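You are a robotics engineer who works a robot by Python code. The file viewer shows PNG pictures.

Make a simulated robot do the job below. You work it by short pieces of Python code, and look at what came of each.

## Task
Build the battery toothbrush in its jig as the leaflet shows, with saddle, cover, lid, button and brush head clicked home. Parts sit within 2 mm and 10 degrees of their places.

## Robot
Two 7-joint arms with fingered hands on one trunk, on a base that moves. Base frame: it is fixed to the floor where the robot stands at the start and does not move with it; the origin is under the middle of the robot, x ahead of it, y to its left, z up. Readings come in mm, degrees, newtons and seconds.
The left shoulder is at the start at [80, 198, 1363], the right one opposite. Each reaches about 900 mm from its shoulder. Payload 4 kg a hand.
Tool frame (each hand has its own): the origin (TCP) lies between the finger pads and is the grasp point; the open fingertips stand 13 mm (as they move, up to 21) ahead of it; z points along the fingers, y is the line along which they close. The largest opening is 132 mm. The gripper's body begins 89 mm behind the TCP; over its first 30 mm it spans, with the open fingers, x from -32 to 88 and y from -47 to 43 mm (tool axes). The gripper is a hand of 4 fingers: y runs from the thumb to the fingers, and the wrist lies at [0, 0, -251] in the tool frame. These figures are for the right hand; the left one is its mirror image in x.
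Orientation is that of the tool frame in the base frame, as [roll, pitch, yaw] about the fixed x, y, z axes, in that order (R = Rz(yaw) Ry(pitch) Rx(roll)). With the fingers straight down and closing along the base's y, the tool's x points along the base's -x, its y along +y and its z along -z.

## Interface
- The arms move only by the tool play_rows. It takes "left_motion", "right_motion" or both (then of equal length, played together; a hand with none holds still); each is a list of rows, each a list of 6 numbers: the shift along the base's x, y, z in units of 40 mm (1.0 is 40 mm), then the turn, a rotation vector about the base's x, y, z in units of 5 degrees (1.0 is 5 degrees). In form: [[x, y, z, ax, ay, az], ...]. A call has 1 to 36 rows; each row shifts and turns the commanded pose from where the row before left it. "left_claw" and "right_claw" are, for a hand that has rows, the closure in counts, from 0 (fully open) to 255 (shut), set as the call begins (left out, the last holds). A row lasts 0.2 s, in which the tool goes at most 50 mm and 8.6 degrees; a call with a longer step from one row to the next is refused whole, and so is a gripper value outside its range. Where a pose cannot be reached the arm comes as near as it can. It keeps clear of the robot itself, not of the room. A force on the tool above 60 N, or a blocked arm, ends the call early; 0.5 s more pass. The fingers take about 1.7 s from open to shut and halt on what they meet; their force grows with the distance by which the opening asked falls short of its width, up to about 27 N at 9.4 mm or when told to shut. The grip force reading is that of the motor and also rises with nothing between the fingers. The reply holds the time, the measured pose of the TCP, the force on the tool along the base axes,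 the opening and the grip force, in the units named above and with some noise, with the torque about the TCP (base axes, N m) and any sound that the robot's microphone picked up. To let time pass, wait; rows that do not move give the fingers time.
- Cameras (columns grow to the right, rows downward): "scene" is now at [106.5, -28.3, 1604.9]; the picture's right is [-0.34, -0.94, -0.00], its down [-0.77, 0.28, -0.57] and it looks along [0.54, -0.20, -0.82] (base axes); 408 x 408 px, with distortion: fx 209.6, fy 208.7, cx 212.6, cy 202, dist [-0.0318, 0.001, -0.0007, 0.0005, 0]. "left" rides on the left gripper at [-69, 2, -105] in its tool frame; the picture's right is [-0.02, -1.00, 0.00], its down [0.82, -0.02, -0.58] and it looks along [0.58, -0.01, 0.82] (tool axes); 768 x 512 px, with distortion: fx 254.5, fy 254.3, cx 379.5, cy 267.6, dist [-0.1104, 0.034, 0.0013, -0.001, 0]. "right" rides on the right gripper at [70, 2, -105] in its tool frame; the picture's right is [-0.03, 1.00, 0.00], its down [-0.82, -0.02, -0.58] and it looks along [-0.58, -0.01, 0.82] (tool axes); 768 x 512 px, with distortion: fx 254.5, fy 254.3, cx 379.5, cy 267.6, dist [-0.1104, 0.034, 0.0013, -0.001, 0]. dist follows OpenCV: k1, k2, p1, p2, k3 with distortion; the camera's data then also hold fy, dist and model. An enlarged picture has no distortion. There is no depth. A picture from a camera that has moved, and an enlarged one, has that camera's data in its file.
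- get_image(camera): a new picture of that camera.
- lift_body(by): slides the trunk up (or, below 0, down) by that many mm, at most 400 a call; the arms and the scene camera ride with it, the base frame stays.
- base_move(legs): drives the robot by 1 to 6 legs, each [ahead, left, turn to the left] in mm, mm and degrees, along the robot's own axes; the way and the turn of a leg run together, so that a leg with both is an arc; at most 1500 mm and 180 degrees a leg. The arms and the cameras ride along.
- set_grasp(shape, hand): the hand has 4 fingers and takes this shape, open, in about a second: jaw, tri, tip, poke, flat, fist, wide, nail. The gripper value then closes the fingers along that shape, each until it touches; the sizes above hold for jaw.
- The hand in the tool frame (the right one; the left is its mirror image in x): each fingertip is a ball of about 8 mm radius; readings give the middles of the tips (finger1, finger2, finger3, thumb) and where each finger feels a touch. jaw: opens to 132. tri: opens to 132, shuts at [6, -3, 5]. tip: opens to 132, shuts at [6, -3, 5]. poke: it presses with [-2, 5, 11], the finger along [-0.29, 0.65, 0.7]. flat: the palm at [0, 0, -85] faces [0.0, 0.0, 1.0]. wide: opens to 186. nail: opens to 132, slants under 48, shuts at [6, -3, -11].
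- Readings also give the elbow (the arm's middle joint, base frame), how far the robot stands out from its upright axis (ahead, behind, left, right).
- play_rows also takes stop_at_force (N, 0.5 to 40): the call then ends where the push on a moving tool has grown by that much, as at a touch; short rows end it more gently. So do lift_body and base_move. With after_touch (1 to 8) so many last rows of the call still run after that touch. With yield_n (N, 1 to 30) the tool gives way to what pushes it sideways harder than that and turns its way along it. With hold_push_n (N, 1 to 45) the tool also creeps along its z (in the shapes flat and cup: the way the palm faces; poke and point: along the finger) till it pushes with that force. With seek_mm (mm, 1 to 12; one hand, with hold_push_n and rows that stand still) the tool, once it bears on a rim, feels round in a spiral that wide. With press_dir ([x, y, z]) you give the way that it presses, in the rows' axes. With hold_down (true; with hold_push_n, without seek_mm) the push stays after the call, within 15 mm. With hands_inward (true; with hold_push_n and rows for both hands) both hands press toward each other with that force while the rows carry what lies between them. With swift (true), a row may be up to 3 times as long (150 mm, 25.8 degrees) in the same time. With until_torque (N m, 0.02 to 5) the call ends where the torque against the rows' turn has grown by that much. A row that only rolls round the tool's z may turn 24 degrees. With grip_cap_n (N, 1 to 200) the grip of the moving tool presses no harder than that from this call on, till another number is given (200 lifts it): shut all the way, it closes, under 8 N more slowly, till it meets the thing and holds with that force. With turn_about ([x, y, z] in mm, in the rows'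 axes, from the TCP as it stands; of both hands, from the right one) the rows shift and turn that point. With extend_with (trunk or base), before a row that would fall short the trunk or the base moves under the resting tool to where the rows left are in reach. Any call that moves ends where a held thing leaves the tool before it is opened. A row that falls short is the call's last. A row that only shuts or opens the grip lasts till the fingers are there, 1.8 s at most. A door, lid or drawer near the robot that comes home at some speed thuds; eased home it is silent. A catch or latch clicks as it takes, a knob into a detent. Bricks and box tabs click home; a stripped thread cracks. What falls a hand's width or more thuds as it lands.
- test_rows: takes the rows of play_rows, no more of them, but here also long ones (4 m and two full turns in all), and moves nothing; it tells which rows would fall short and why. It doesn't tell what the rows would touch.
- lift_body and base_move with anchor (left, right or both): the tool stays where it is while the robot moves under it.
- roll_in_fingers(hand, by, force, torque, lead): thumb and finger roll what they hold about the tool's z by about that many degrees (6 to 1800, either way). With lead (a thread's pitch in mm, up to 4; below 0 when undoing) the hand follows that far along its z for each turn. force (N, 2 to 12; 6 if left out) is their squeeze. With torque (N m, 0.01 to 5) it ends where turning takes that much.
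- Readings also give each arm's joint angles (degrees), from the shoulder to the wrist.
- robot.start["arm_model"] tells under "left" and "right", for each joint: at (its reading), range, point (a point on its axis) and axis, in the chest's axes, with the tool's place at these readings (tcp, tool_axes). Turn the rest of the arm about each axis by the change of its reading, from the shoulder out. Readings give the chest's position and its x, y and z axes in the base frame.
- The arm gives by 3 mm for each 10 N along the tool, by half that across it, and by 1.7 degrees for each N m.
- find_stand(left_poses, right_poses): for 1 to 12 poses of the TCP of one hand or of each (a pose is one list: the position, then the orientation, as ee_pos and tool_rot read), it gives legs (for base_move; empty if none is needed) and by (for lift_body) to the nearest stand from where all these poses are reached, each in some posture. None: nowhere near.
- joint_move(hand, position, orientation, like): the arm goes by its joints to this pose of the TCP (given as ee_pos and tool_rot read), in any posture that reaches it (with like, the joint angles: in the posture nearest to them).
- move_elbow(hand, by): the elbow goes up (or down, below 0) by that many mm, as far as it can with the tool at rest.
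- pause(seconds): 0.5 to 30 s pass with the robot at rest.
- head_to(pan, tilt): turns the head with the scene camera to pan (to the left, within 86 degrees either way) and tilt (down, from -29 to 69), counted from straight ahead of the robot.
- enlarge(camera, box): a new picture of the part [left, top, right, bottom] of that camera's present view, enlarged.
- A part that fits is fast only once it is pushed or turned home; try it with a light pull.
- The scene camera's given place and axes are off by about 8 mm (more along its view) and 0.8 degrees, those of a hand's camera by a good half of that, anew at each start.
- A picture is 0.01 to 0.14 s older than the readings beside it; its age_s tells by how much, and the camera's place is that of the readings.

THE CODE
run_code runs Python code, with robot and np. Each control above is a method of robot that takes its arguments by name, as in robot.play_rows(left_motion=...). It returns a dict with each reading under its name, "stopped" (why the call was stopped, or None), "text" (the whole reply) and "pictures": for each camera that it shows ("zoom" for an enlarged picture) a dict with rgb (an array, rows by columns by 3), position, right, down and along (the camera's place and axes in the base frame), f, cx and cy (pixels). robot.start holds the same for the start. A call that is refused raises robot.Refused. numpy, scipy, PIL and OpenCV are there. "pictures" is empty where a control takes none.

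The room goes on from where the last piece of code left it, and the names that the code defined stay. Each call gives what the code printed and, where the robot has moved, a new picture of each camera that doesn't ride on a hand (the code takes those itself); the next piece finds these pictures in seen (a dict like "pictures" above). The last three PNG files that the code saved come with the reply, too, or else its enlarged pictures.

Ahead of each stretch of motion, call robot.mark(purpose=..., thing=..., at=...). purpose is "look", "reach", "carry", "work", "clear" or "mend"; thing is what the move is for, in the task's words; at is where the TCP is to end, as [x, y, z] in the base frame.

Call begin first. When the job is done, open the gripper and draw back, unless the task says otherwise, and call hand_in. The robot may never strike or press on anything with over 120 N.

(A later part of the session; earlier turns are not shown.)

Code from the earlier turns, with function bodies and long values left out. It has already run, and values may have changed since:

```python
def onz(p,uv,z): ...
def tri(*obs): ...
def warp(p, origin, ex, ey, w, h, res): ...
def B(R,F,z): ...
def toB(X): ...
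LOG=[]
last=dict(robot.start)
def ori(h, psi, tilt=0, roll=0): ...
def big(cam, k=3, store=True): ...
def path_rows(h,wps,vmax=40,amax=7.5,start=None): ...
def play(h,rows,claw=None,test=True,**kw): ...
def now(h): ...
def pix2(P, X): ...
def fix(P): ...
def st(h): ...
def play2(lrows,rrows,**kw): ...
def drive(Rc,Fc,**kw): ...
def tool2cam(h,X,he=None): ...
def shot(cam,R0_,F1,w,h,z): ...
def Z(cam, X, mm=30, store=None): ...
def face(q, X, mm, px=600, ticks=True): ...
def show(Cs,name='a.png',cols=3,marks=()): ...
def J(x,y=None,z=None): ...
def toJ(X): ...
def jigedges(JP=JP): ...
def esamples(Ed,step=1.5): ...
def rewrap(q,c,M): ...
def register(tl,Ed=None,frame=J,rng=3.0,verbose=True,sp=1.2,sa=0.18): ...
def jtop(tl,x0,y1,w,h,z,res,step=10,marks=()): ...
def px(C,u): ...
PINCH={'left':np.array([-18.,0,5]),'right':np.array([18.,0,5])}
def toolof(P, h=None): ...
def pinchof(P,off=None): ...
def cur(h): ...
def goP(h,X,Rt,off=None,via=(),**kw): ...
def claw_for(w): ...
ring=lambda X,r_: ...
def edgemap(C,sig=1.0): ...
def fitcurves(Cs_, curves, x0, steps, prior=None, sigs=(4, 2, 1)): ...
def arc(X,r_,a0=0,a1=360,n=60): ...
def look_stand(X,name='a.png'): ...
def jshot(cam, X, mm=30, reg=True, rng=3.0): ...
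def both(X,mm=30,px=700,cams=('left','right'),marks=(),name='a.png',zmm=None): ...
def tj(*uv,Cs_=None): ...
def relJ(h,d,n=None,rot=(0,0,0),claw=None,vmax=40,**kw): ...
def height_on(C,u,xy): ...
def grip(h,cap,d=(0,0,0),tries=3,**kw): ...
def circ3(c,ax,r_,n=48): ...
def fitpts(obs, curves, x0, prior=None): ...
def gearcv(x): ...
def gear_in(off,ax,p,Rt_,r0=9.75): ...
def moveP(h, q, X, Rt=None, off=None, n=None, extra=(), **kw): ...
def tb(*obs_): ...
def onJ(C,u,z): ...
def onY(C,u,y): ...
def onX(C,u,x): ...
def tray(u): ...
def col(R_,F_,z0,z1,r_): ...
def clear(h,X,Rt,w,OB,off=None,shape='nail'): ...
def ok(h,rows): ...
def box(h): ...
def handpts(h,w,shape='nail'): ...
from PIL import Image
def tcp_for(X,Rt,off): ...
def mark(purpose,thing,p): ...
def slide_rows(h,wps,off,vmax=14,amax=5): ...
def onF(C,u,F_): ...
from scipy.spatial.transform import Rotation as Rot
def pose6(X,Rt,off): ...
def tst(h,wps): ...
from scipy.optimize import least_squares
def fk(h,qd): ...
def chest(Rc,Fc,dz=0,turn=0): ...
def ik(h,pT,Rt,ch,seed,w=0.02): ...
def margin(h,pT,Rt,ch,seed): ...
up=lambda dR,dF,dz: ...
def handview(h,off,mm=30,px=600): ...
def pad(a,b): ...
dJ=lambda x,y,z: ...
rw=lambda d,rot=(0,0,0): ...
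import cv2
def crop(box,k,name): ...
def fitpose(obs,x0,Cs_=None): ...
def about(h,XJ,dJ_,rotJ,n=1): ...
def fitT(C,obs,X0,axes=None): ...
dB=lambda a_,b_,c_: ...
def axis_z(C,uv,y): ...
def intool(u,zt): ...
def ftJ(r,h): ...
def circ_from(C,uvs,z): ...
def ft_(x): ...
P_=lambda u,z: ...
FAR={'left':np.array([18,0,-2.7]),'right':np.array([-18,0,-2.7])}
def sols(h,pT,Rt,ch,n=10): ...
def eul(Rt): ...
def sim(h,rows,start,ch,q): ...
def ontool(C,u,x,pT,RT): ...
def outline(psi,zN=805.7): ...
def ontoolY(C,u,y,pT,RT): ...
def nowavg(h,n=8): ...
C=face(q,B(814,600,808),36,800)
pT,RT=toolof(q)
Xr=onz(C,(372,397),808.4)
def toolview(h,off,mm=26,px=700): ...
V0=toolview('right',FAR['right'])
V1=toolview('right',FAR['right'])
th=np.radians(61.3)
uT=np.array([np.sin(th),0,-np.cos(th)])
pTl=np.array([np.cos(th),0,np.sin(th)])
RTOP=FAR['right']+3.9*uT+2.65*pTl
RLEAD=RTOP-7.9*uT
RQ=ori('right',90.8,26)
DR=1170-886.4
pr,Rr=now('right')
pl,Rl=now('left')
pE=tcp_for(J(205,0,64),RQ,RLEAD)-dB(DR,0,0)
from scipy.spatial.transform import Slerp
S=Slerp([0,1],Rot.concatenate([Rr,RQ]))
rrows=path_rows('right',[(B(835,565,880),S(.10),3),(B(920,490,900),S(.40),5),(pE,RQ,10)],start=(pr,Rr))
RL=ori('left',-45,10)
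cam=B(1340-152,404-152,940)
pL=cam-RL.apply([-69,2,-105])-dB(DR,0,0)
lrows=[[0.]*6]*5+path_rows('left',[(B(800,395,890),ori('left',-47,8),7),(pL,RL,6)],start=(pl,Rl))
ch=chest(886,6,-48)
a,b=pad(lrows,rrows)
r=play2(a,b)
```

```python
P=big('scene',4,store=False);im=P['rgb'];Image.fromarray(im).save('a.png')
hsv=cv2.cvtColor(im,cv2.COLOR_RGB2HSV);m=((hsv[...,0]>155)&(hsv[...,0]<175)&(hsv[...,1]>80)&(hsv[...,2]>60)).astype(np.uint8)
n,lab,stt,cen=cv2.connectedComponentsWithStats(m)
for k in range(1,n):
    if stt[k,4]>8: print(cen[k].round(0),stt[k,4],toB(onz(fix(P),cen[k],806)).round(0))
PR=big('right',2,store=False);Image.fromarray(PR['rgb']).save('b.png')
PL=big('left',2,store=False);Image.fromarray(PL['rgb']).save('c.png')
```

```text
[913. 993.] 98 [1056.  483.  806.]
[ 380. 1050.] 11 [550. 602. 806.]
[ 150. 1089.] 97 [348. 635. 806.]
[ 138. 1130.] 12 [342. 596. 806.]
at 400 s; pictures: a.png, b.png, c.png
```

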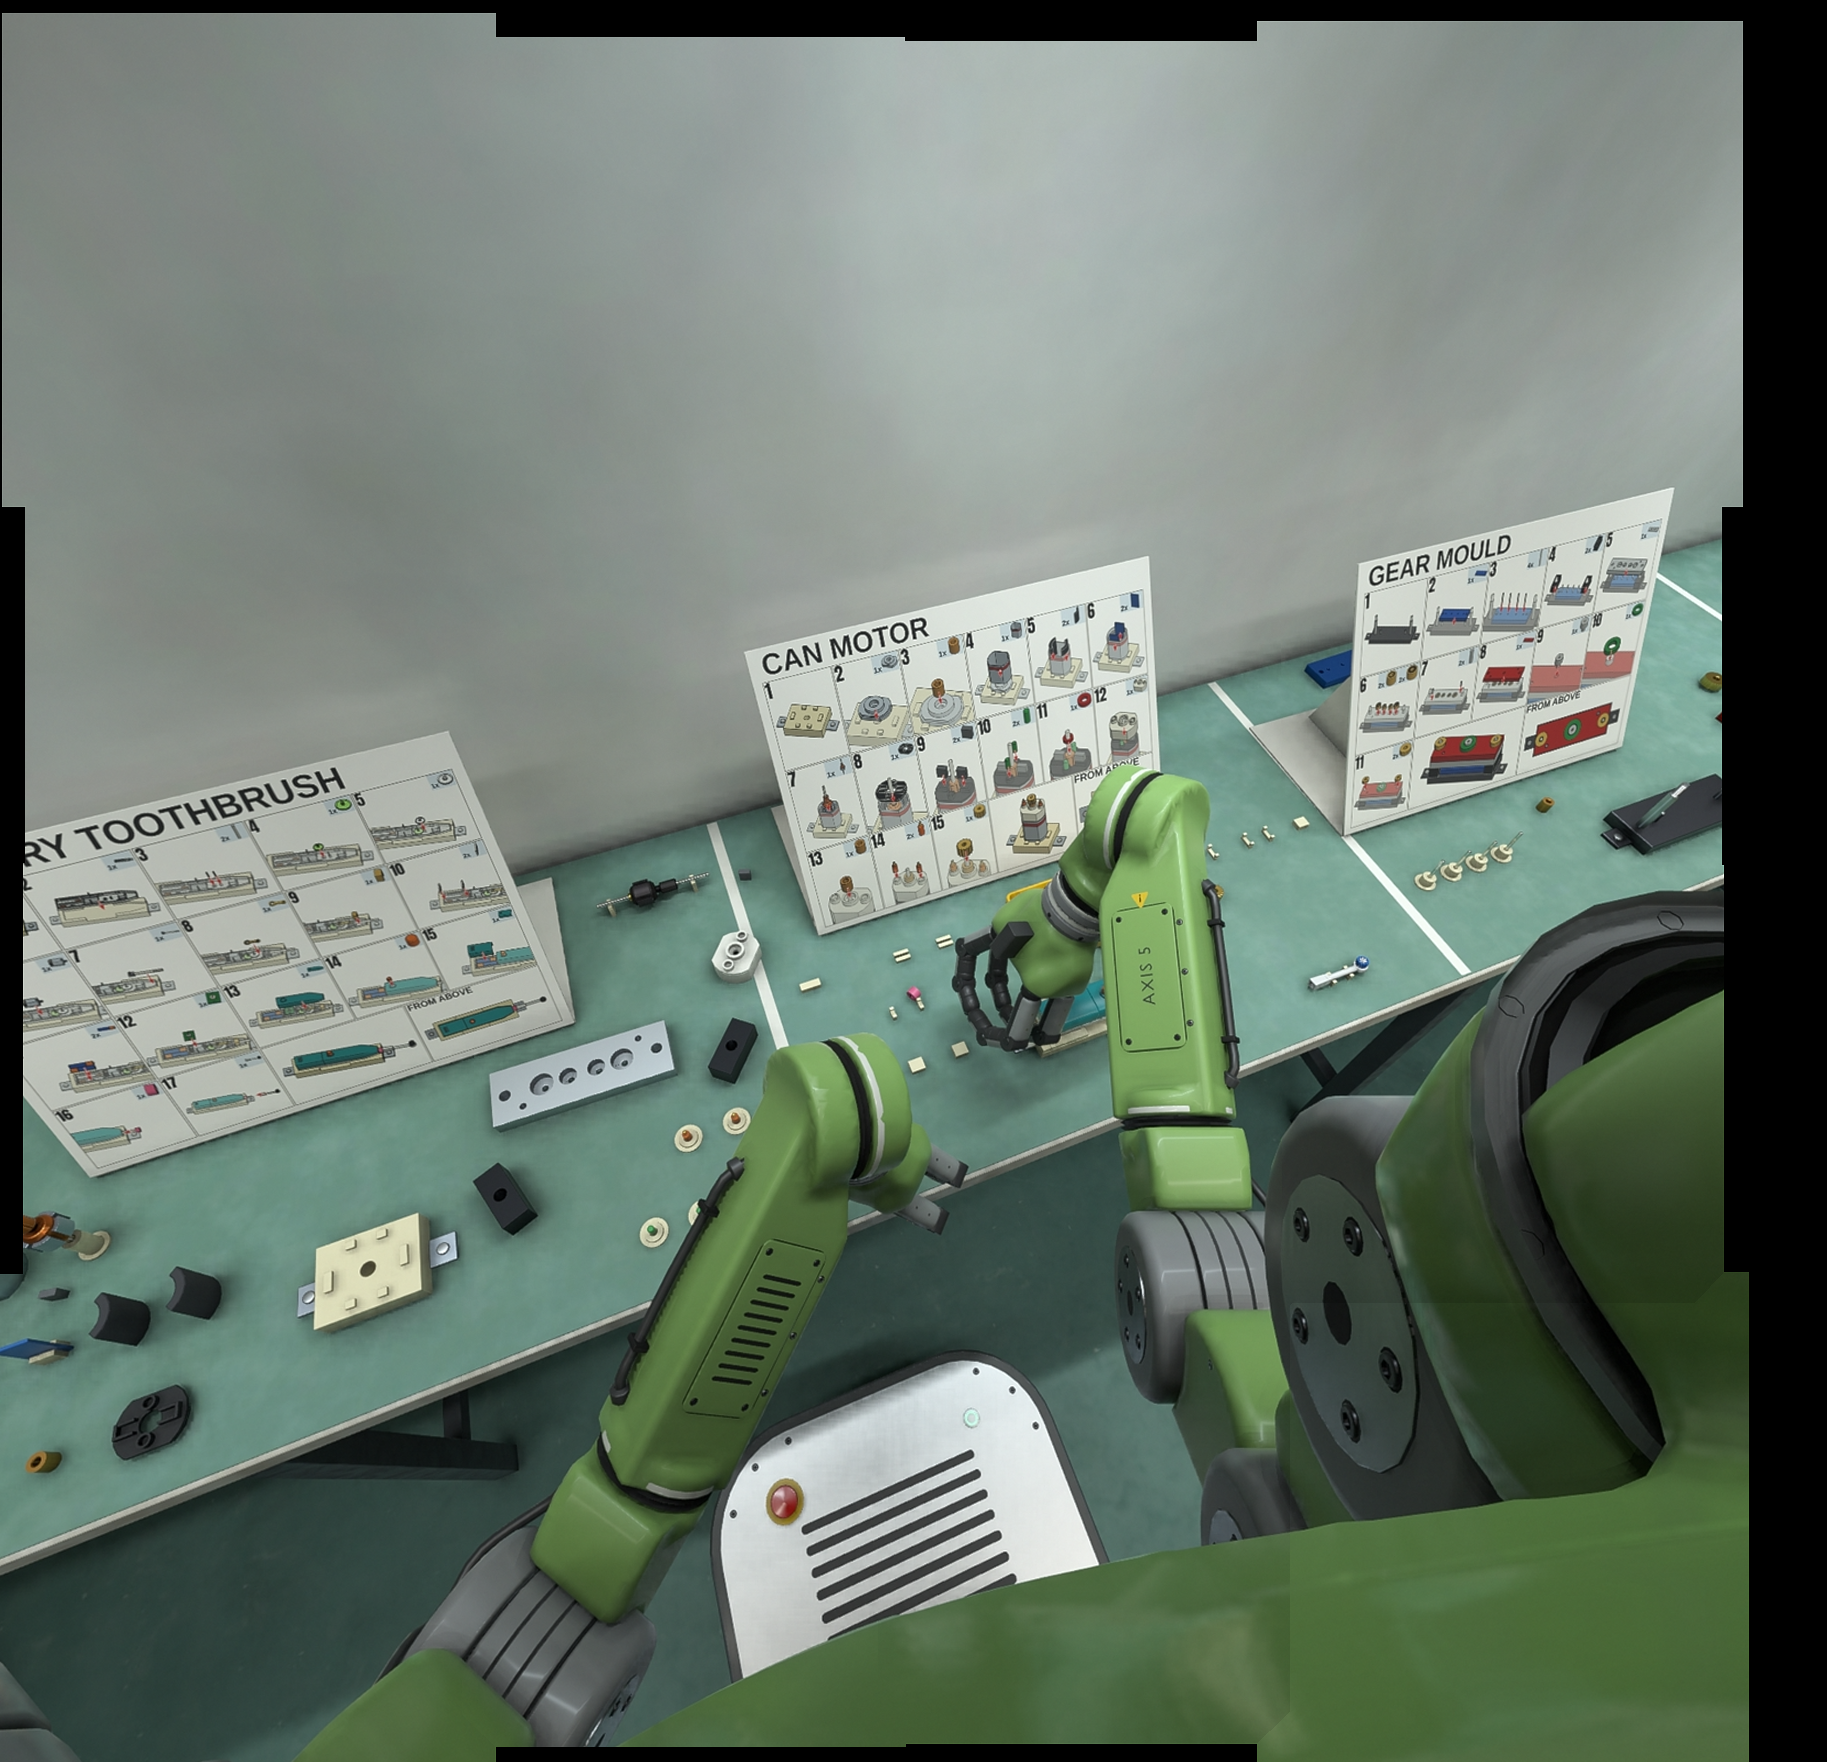

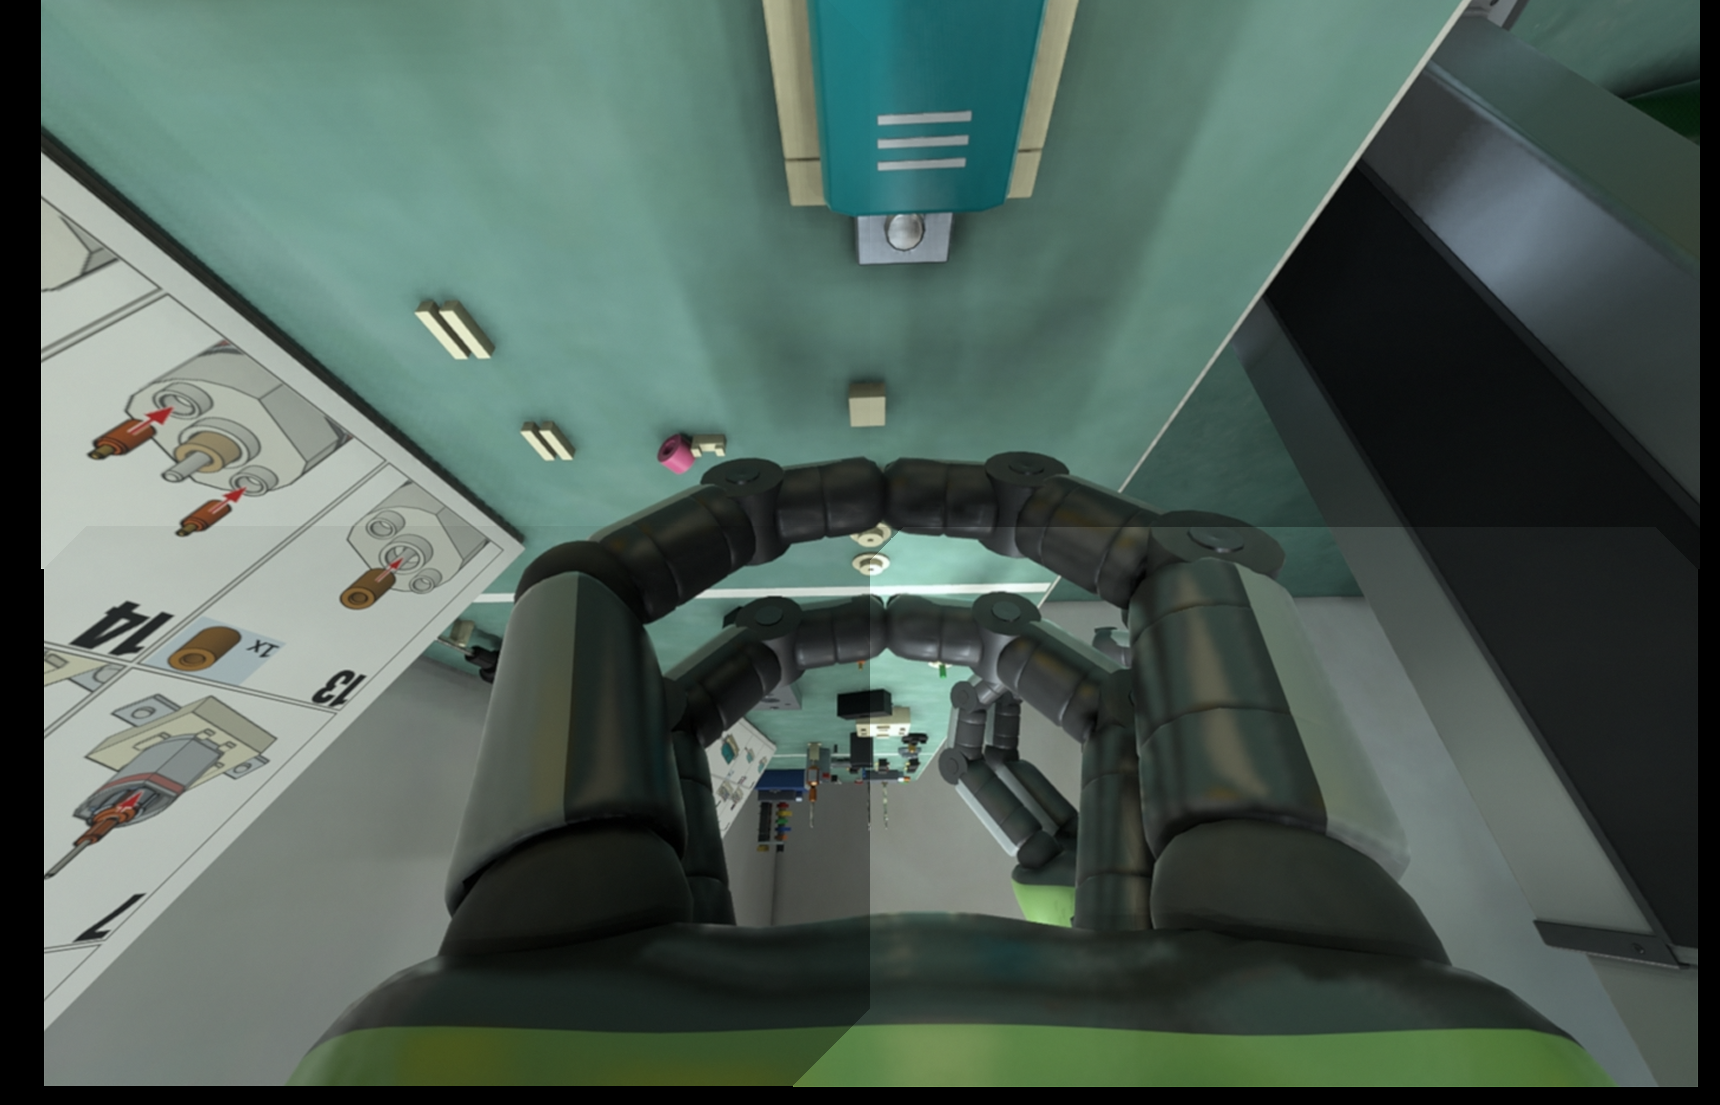

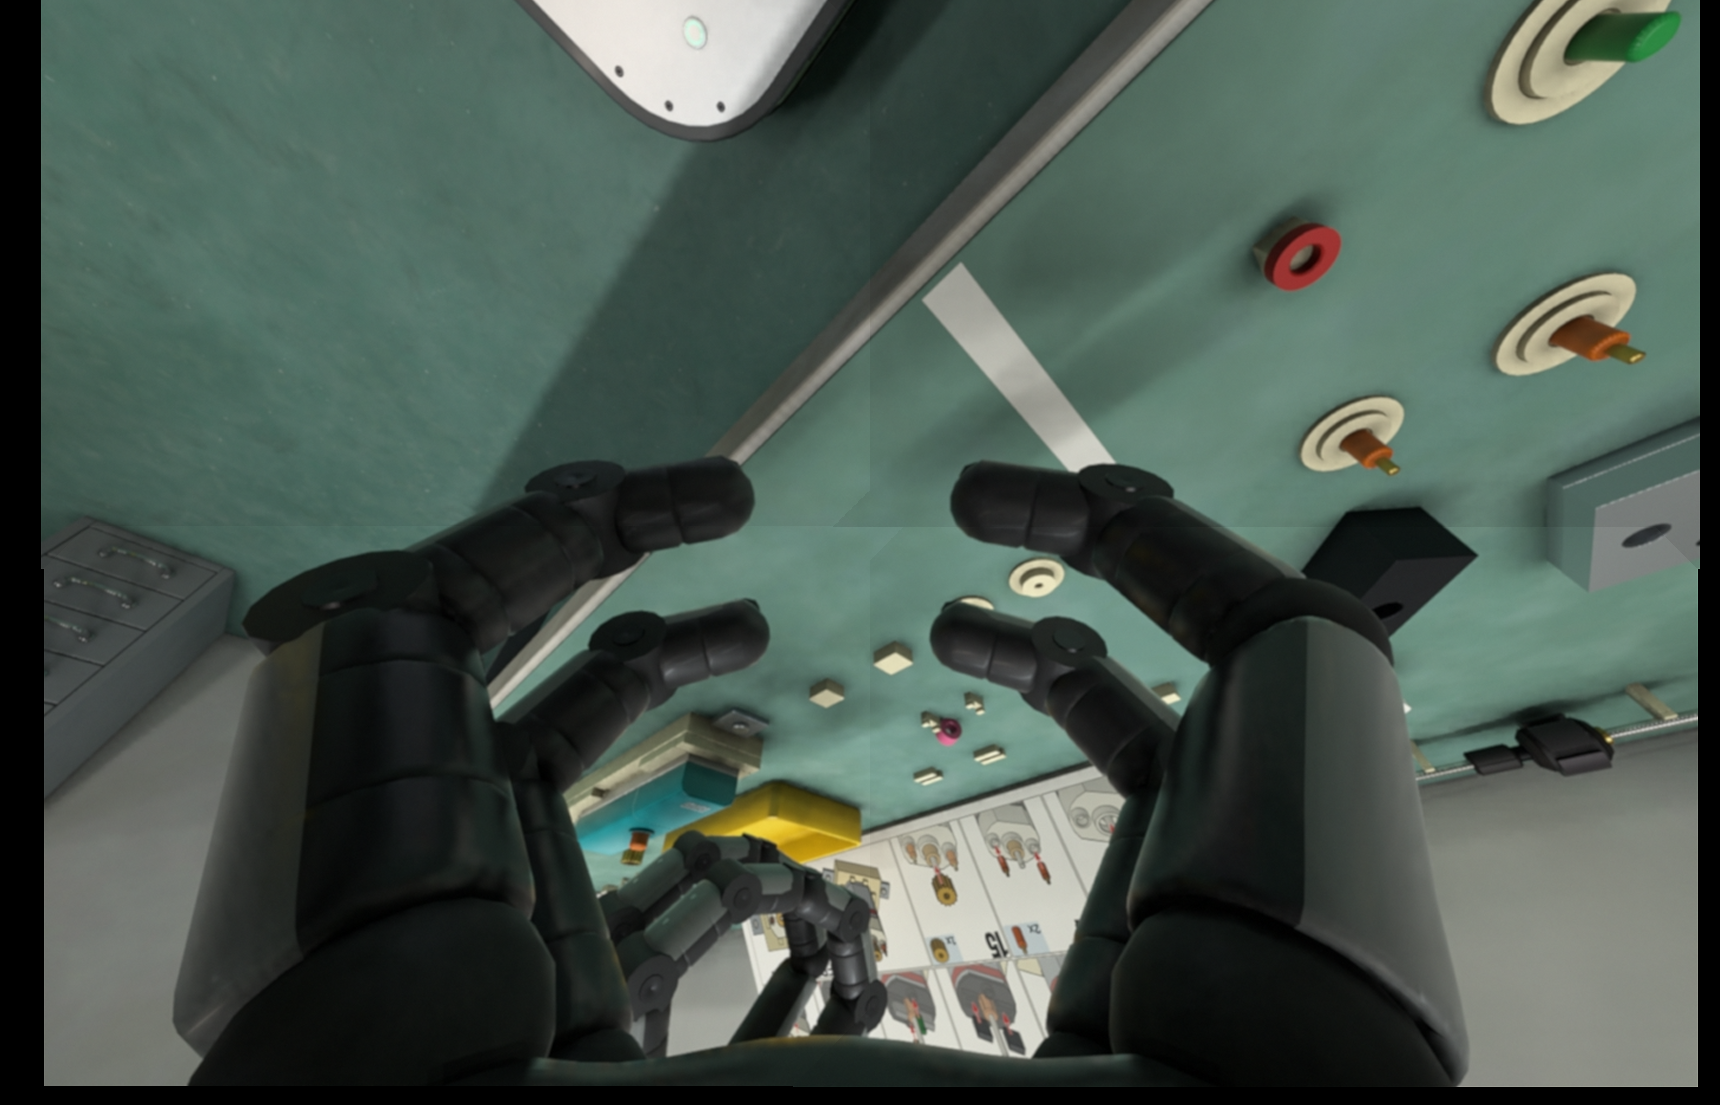

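```python
X0=B(1056,481,806)
qs=[Z(c,X0,44) for c in('left','right','scene')];Cs=[face(q,X0,44,620) for q in qs];show(Cs,'a.png')
print(LOG[-1]['text'][-400:])
```

```text
the tool's z of: [230.0, -130.0]
right joints allow a turn about the tool's z of: [250.0, -100.0]
trunk travel left (down, up): [-725.0, 115.0]
robot x, y, heading: [358.5, -810.8, 23.6]
stands out: [470.0, 275.0, 313.0, 378.0]
chest position: [359.6, -812.6, 1316.4]
chest axes: [[0.9141, 0.4054, -0.0011], [-0.4054, 0.9141, 0.0006], [0.0013, -0.0001, 1.0]]
head pan, tilt: [-20.1, 54.8]
heard: thud
at 400 s; pictures: a.png
```

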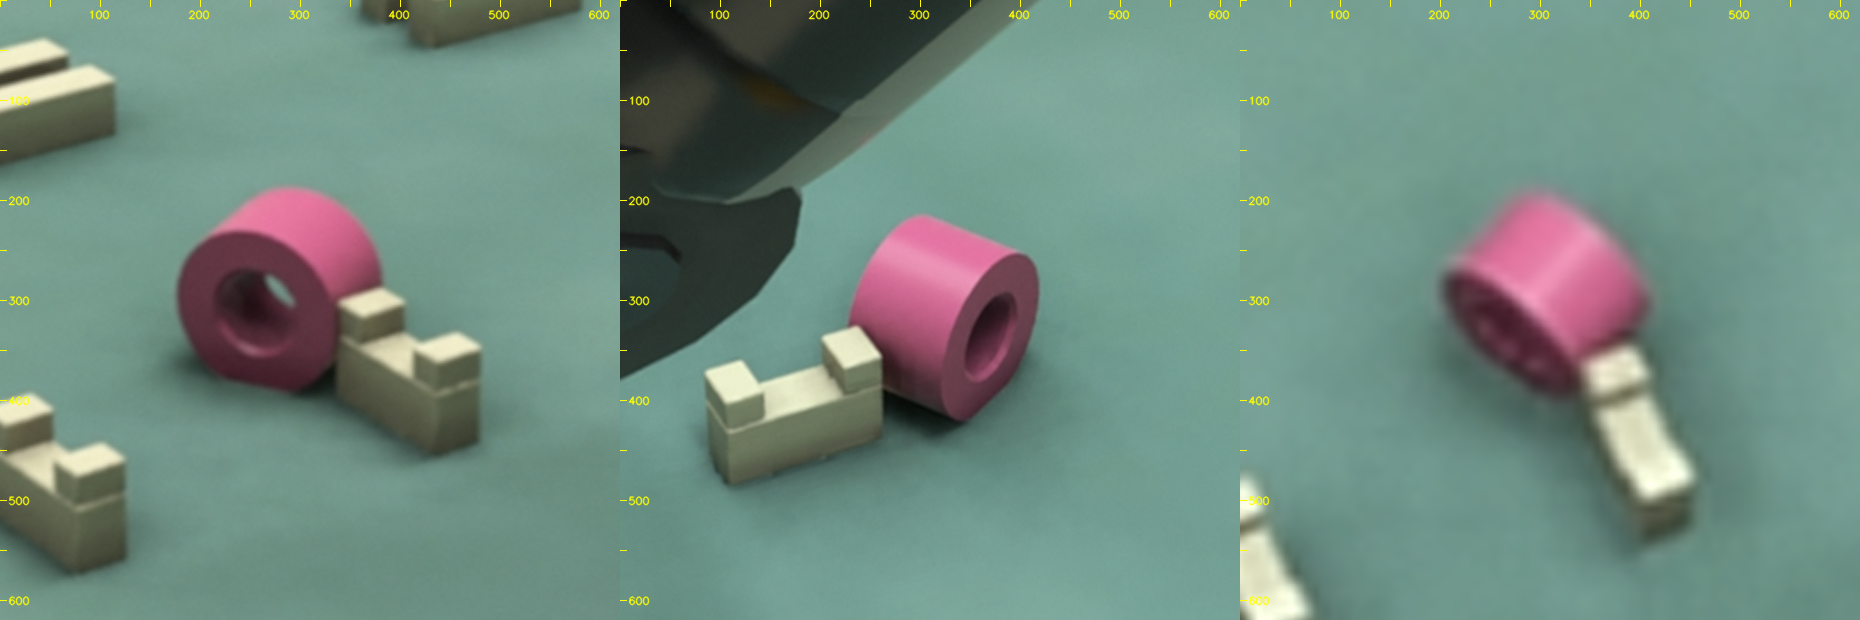

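```python
def ringpts(c,a,s,r,n=360):
    a=a/np.linalg.norm(a);u=np.cross(a,[0,0,1.]);u/=np.linalg.norm(u);v=np.cross(u,a);t=np.linspace(0,2*np.pi,n+1)[:,None]
    return c+s*a+r*(np.cos(t)*u+np.sin(t)*v)
def segd(U,p):
    A,Bb=U[:-1],U[1:];d=Bb-A;t=np.clip(((p-A)*d).sum(1)/(d*d).sum(1),0,1);return np.linalg.norm(A+t[:,None]*d-p,axis=1).min()
obs=[(0,-1,[(240,231),(177,297),(192,252),(186,338),(210,370),(290,243),(322,275)]),(0,1,[(290,187),(325,196),(355,219),(380,265)]),
     (1,1,[(400,253),(419,290),(410,338),(322,385),(333,326),(365,272),(335,415)]),(1,-1,[(303,214),(280,224),(255,255),(232,305)])]
def res(x):
    c=B(*x[:3]);a=dB(np.cos(np.radians(x[3])),np.sin(np.radians(x[3])),0);out=[]
    for k,s,us in obs:
        U=pix2(Cs[k],ringpts(c,a,s*x[4]/2,x[5]));out+=[segd(U,np.array(u,float)) for u in us]
    return out
s=least_squares(res,[1056,483,806.5,38,8,6.25]);print(s.x,np.round(s.fun,1));xr=s.x
cR=B(*xr[:3]);aR=dB(np.cos(np.radians(xr[3])),np.sin(np.radians(xr[3])),0)
show(Cs,'a.png',marks=[ringpts(cR,aR,k*xr[4]/2,xr[5],60) for k in(1,-1)])
for n,u,v in(('post corner +R+F',(405,301),(261,349)),('post2 corner +R-F',(481,348),(104,393)),('post2 -R-F',(437,361),(85,368)),('base +R-F',(479,438),(110,485))):
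    X_,e=tri((Cs[0],u),(Cs[1],v));print(n,toB(X_),e)
```

```text
[1055.8   483.23  805.63   28.01    7.49    6.74] [ 4.4  4.7  7.4  1.7  3.2  3.2  1.6 10.1  5.4  0.5  9.2 16.5 13.7  8.3  1.3  2.8  6.5  6.5  9.4  1.2  2.2  7.3]
post corner +R+F [1060.38  475.34  807.58] [0.15, 0.15]
post2 corner +R-F [1059.62  464.42  807.79] [0.97, 0.97]
post2 -R-F [1056.1   464.5   807.59] [1.14, 1.14]
base +R-F [1060.08  464.57  800.37] [1.38, 1.38]
at 400 s; pictures: a.png
```

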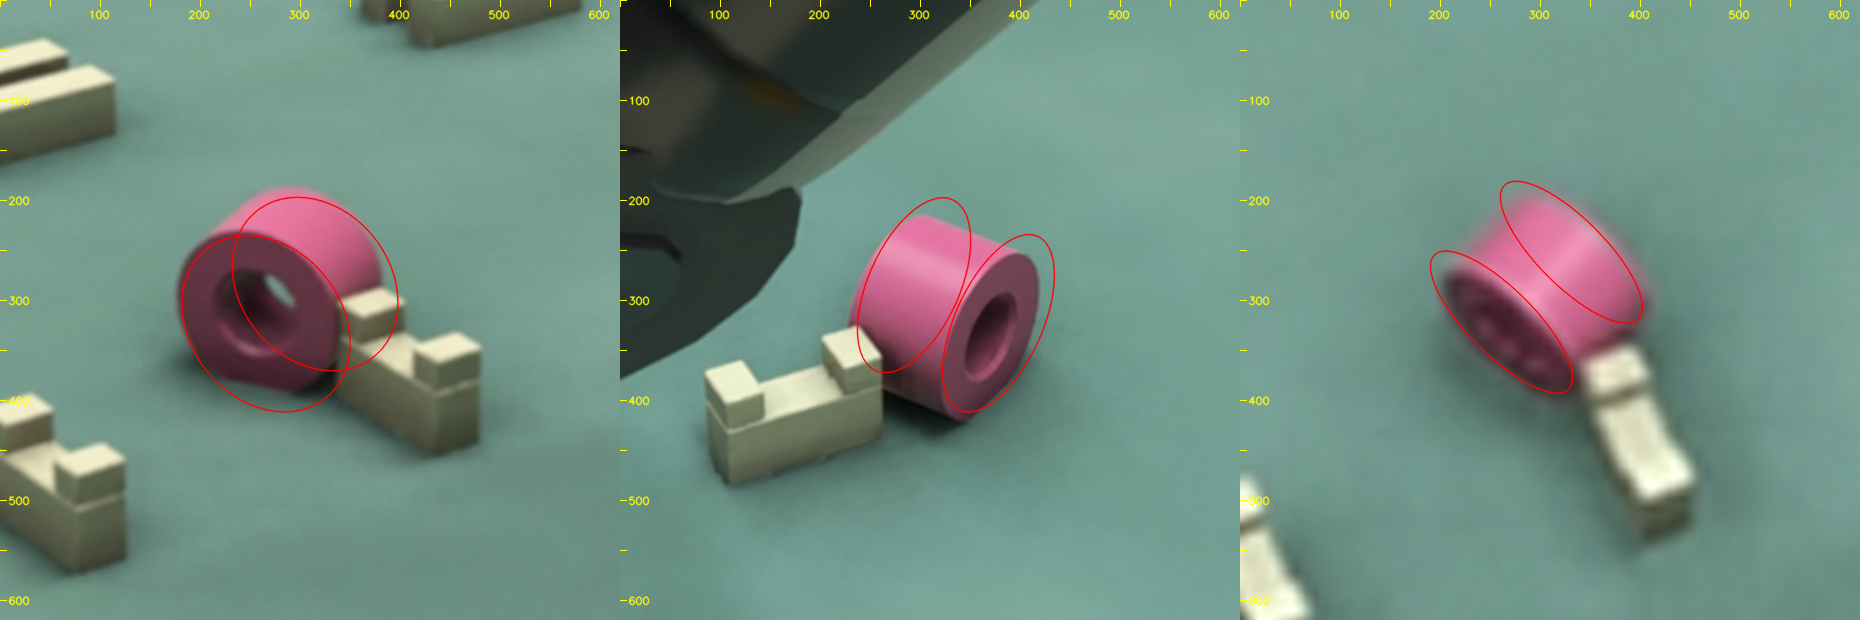

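```python
obs=[(0,-1,[(240,231),(177,297),(192,252),(186,338),(208,370),(290,246),(322,282),(337,330),(322,380)]),(0,1,[(290,187),(325,196),(355,219),(380,265),(265,192)]),
     (1,1,[(400,253),(419,290),(410,338),(322,385),(333,326),(365,272),(335,415),(388,380)]),(1,-1,[(303,214),(280,224),(255,255),(232,305)])]
def axv(az,el):return dB(np.cos(np.radians(az))*np.cos(np.radians(el)),np.sin(np.radians(az))*np.cos(np.radians(el)),np.sin(np.radians(el)))
def res(x):
    c=B(*x[:3]);a=axv(x[3],x[6]);out=[]
    for k,s,us in obs:
        U=pix2(Cs[k],ringpts(c,a,s*x[4]/2,x[5]))+(x[7:9] if k==0 else 0);out+=[segd(U,np.array(u,float)) for u in us]
    return out+list(x[7:9]*.03)
s=least_squares(res,[1056,483,806.5,35,8,6.25,0,0,0]);print(s.x,np.round(s.fun,1));xr=s.x
cR=B(*xr[:3]);aR=axv(xr[3],xr[6])
big_=[face(q,X0+[0,0,0],24,900) for q in qs[:2]]
show(big_,'a.png',marks=[ringpts(cR,aR,k*xr[4]/2,xr[5],60) for k in(1,-1)])
```

```text
[1053.95  483.15  803.33   30.88    8.08    6.35   -0.19   11.51  -47.3 ] [ 0.4  1.6  0.3  0.6  1.   1.1  1.1  0.8  2.9  1.6  0.7  0.9  2.1  0.9  1.3  0.2  0.7  0.1  0.3  0.3  0.8  0.9  0.4  0.3  0.8  0.8  0.3 -1.4]
at 400 s; pictures: a.png
```

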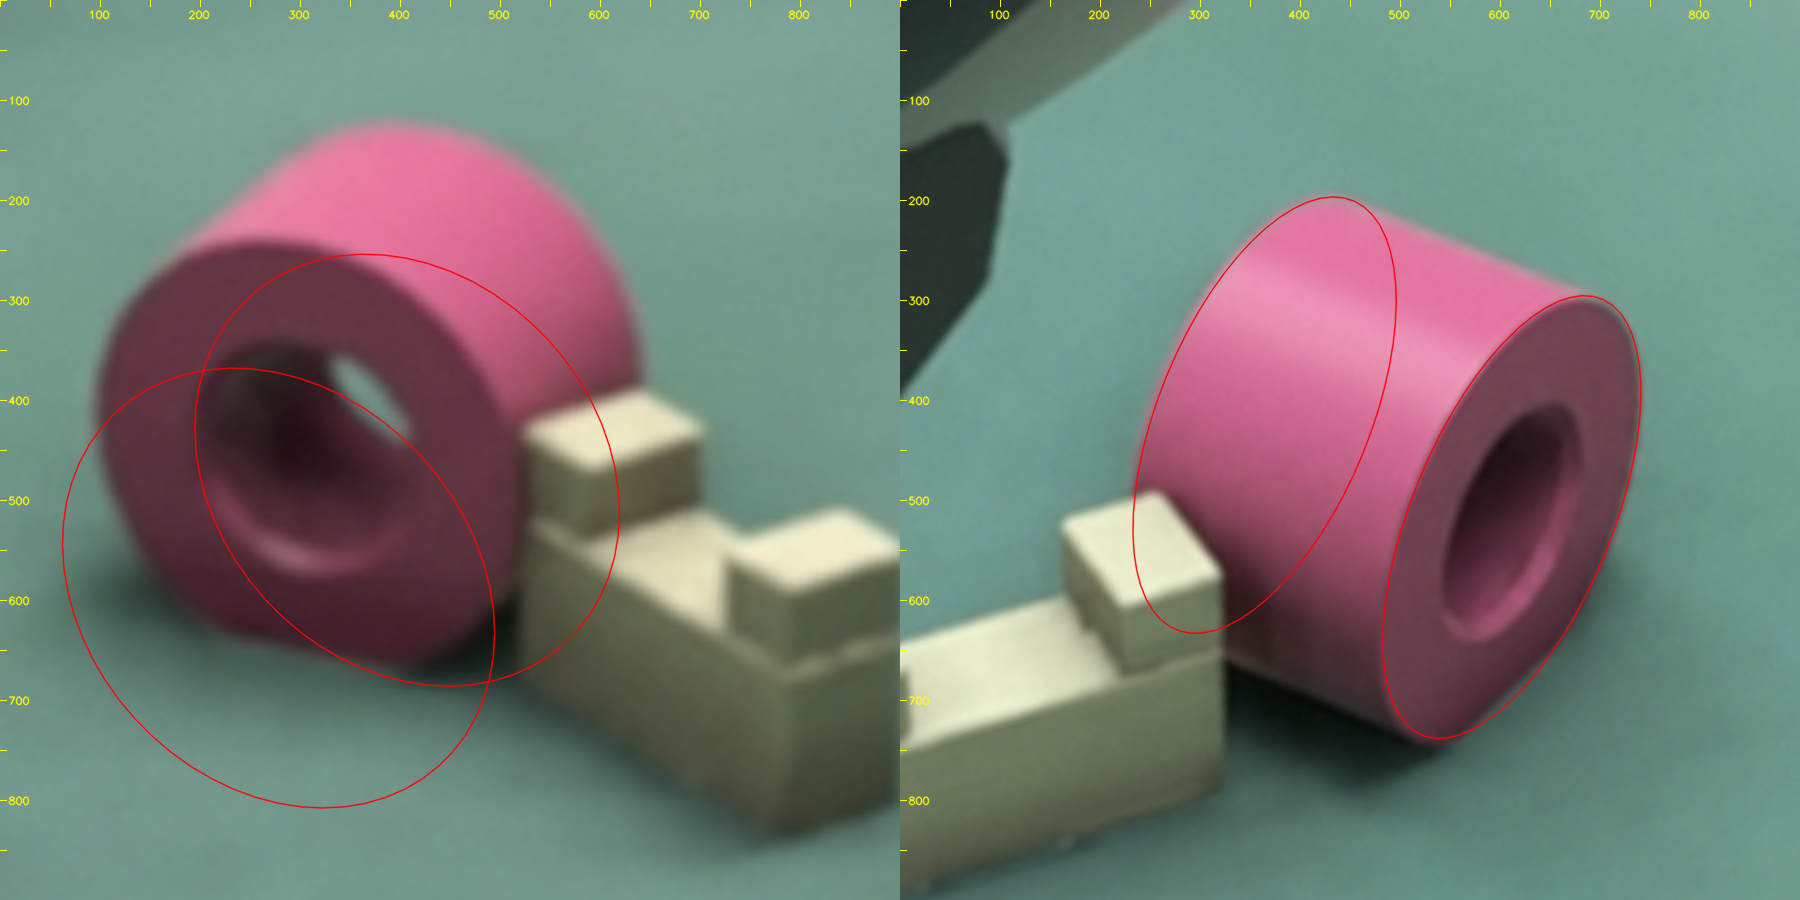

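```python
aR=axv(31,0);yR=np.cross(aR,[0,0,1.])
u=pix2(Cs[1],cR)[0];cR=onz(Cs[1],u,806.2);print(toB(cR),toB(yR))
RG=ori('right',121,0);FARG=np.array([-18,0,-2.2])
pG=tcp_for(cR+2*aR,RG,FARG)
mark('mend','pink ring',pG)
pr,Rr=now('right');S=Slerp([0,1],Rot.concatenate([Rr,RG]))
rows=path_rows('right',[(pG+[0,0,28]+dB(4,-14,0),S(.8),5),(pG+[0,0,13],RG,2)],start=(pr,Rr))
r=play('right',rows,claw=claw_for(14));st('right')
Xv=cR+[0,0,6];qs=[Z(c,Xv,50) for c in('left','right')];Cs=[face(q,Xv,50,900) for q in qs];show(Cs,'a.png')
```

```text
[1057.35  481.53  806.2 ] [ 0.52 -0.86  0.  ]
t=402.0 right B=[1075.51  492.86  817.9 ] rot=[179.6  -0.2 -35.2] F=[ 1.12  0.05 -0.5 ] w=12.1 g=0.0 stop=None right joints allow a turn about the tool's z of: [250.0, -100.0]
right TCP [1075.    492.28  818.93] psi,tilt,roll [121.02  -0.22   0.26]
at 402 s; pictures: scene, a.png
```

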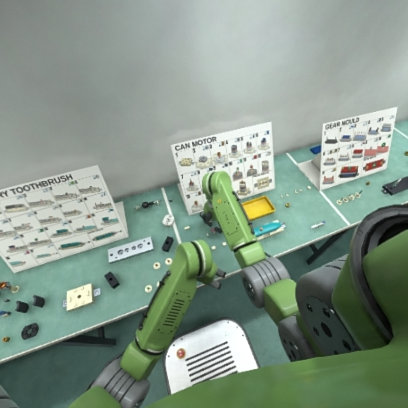

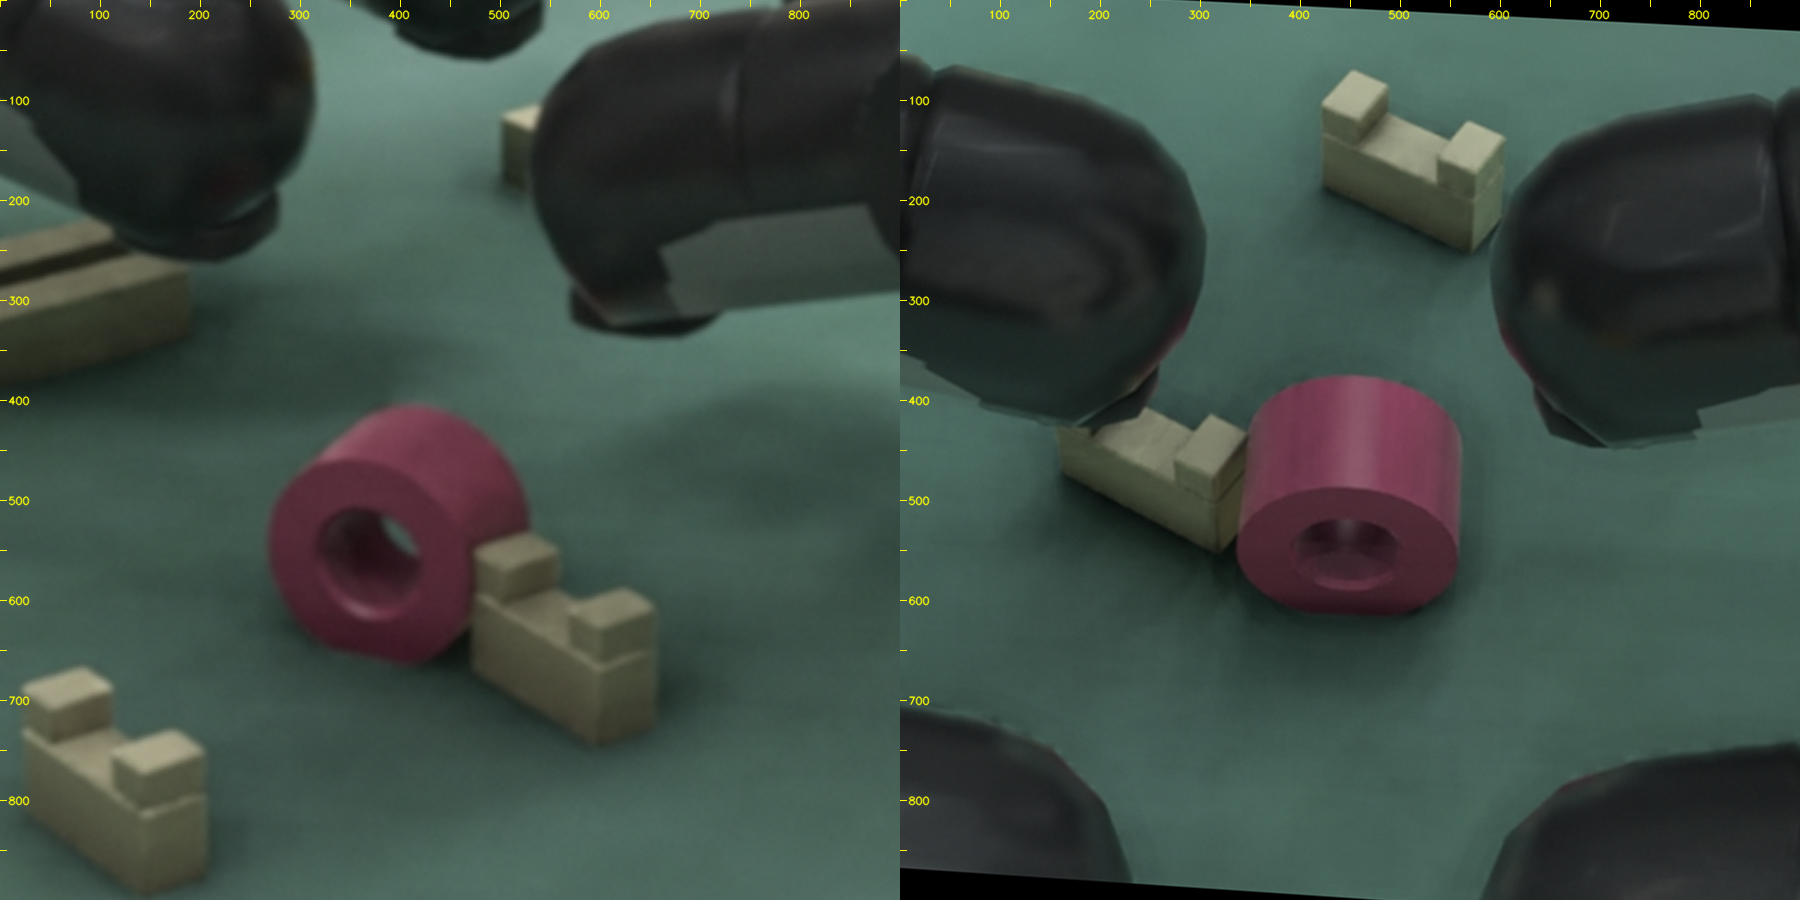

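```python
pT,RT=toolof(qs[1]);C=Cs[1]
def T_(X):return RT.inv().apply(X-pT)
obs2=[(1,[(337,545),(560,558),(447,487),(395,495),(505,502),(358,590),(540,596),(352,517),(548,528)]),(-1,[(455,375),(400,383),(510,387),(362,408),(548,415)])]
def res2(x):
    c=B(x[0],x[1],x[4]);a=axv(x[2],0);out=[]
    for s,us in obs2:
        U=pix2(C,ringpts(c,a,s*x[3]/2,6.25));out+=[segd(U,np.array(u,float)) for u in us]
    return out+[(x[4]-806.2)*3]
s=least_squares(res2,[1057,481,31,8,806.2]);print(s.x,np.round(s.fun,1));x2=s.x
c2=B(x2[0],x2[1],x2[4]);print('ring centre in tool',T_(c2),'pinch',toB(pT+RT.apply(FARG)))
for u in((311,415),(347,435),(313,479),(275,460)):print('post',T_(onz(C,u,807.7)).round(1))
bl=ontool(C,(306,250),-18,pT,RT);br=ontool(C,(591,270),-18,pT,RT);print(bl,br,last['right_fingertips'])
# left view: fit ring to get its offset, then look at the balls
obsL=[(-1,[(270,545),(350,459),(292,485),(410,472),(455,520),(472,585),(283,600),(310,640),(455,645)]),(1,[(415,404),(460,414),(500,447),(525,500)])]
def resL(o):
    out=[]
    for s_,us in obsL:
        U=pix2(Cs[0],ringpts(c2,axv(x2[2],0),s_*x2[3]/2,6.25))+o;out+=[segd(U,np.array(u,float)) for u in us]
    return out
o=least_squares(resL,[0,0]);print(o.x,np.round(o.fun,1));oL=o.x
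print('predicted balls in left view',[pix2(Cs[0],pT+RT.apply(t))[0]+oL for t in np.array(last['right_fingertips'])[1:3]],'r px',8*900/50)
```

```text
[1056.62  481.2    30.81    8.1   806.59] [0.9 1.1 1.6 0.4 1.6 0.8 0.7 0.8 1.3 0.8 0.3 0.3 0.9 1.2 1.2]
ring centre in tool [-21.51  -0.03  12.26] pinch [1059.56  483.01  821.06]
post [-26.5   8.4  11.2]
post [-25.1   6.2  11.2]
post [-21.8   7.9  11.2]
post [-23.1  10.2  11.2]
[-18.     7.15 -11.89] [-18.    -6.97 -11.22] [[17.3, 15.2, -10.2], [-18.4, 14.8, -10.9], [-18.2, -14.7, -11.4], [19.8, -15.7, -9.6]]
[-41.23 -10.09] [1.4 0.6 1.5 4.4 1.  1.6 0.8 4.9 3.7 1.5 2.5 0.1 3.8]
predicted balls in left view [array([674.33, 169.75]), array([182.84,  82.66])] r px 144.0
at 402 s; pictures: none, as the robot has not moved
```

```python
aR=axv(30.8,0)
mark('mend','pink ring',pT-1.5*aR+[0,0,-11.6]+9*aR)
r=play('right',[rw(-1.5*aR+[0,0,-6]),rw([0,0,-3.4]),rw([0,0,-2.2])],stop_at_force=1.5)
Xv=c2+[0,0,3];qs=[Z(c,Xv,36) for c in('left','right')];Cs=[face(q,Xv,36,800) for q in qs];show(Cs,'a.png')
```

```text
t=403.0 right B=[1072.72  491.25  806.7 ] rot=[179.7   0.  -35.4] F=[ 0.26  0.1  -0.2 ] w=12.1 g=0.1 stop=None right joints allow a turn about the tool's z of: [250.0, -100.0]
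at 403 s; pictures: scene, a.png
```

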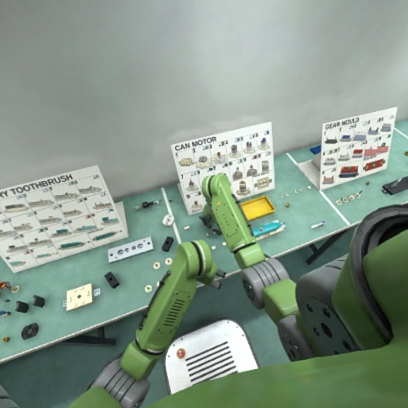

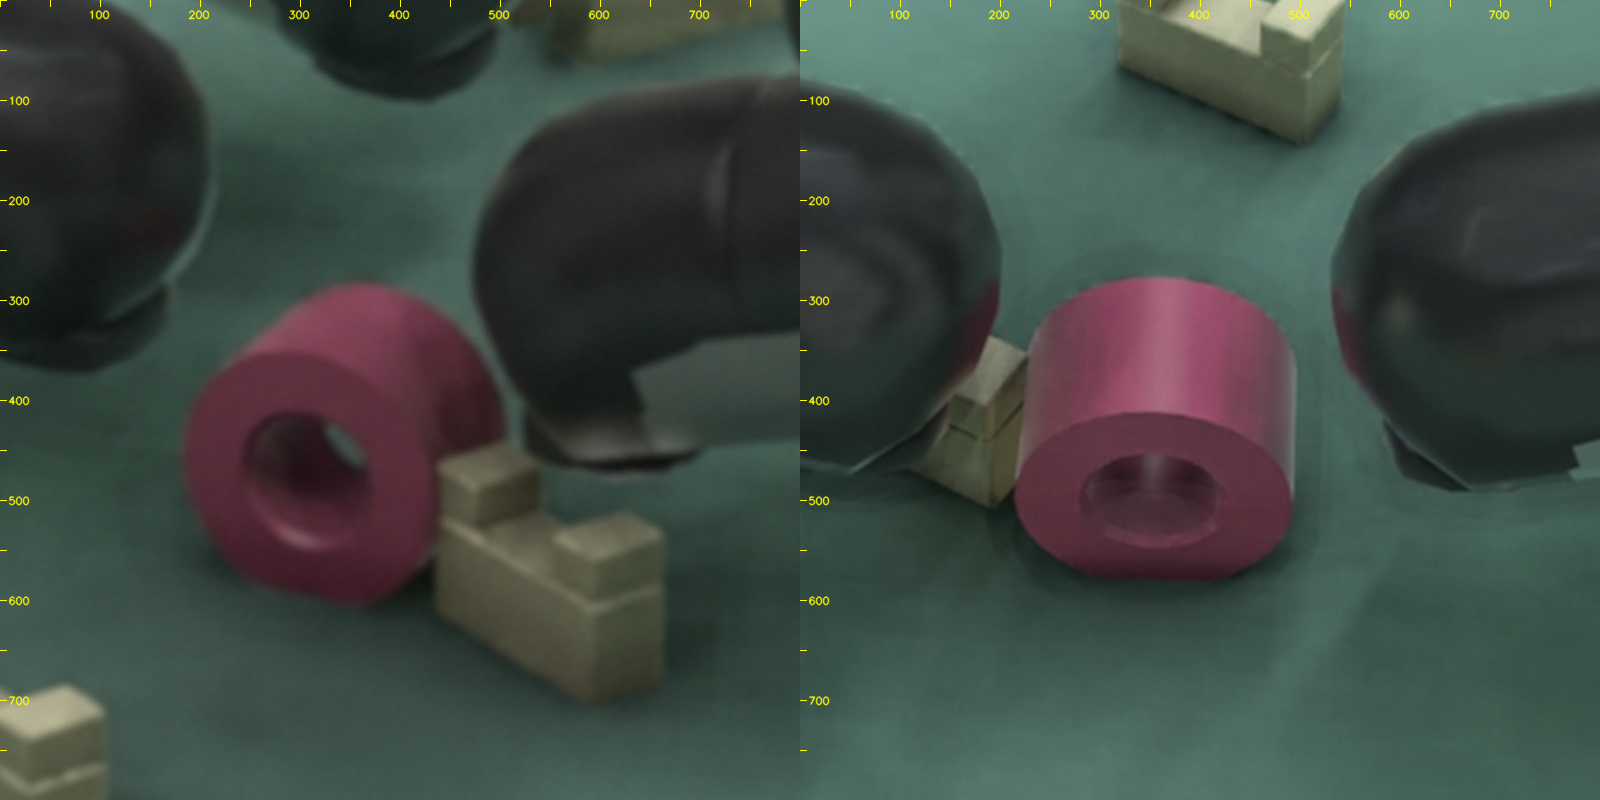

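```python
r=grip('right',2.5)
r=play('right',[rw(3*aR)]*3,stop_at_force=4);print(r['right_fingertips'],r.get('right_touch'))
Xv=c2+[0,0,3]+7*aR;qs=[Z(c,Xv,36) for c in('left','right')];Cs=[face(q,Xv,36,800) for q in qs];show(Cs,'a.png')
```

```text
t=404.0 right B=[1072.69  491.92  807.5 ] rot=[179.7   0.  -35.4] F=[0.22 0.01 2.3 ] w=1.2 g=2.4 stop=None right joints allow a turn about the tool's z of: [250.0, -100.0]
[[18.1, 6.9, -10.6], [-17.8, 9.0, -10.6], [-17.8, -8.2, -11.1], [17.7, -8.1, -10.7]] [None, [-20.1, 4.6, -3.9], [-19.9, -2.7, -3.3], None]
t=405.3 right B=[1080.86  496.29  806.8 ] rot=[179.7   0.  -35.4] F=[-0.07 -0.41  1.3 ] w=0.8 g=2.5 stop=None right joints allow a turn about the tool's z of: [250.0, -100.0]
[[18.1, 7.1, -11.6], [-18.4, 8.3, -11.7], [-18.2, -7.0, -13.3], [18.4, -6.9, -13.1]] [None, [-20.9, 1.4, -7.4], None, None]
at 405 s; pictures: scene, a.png
```

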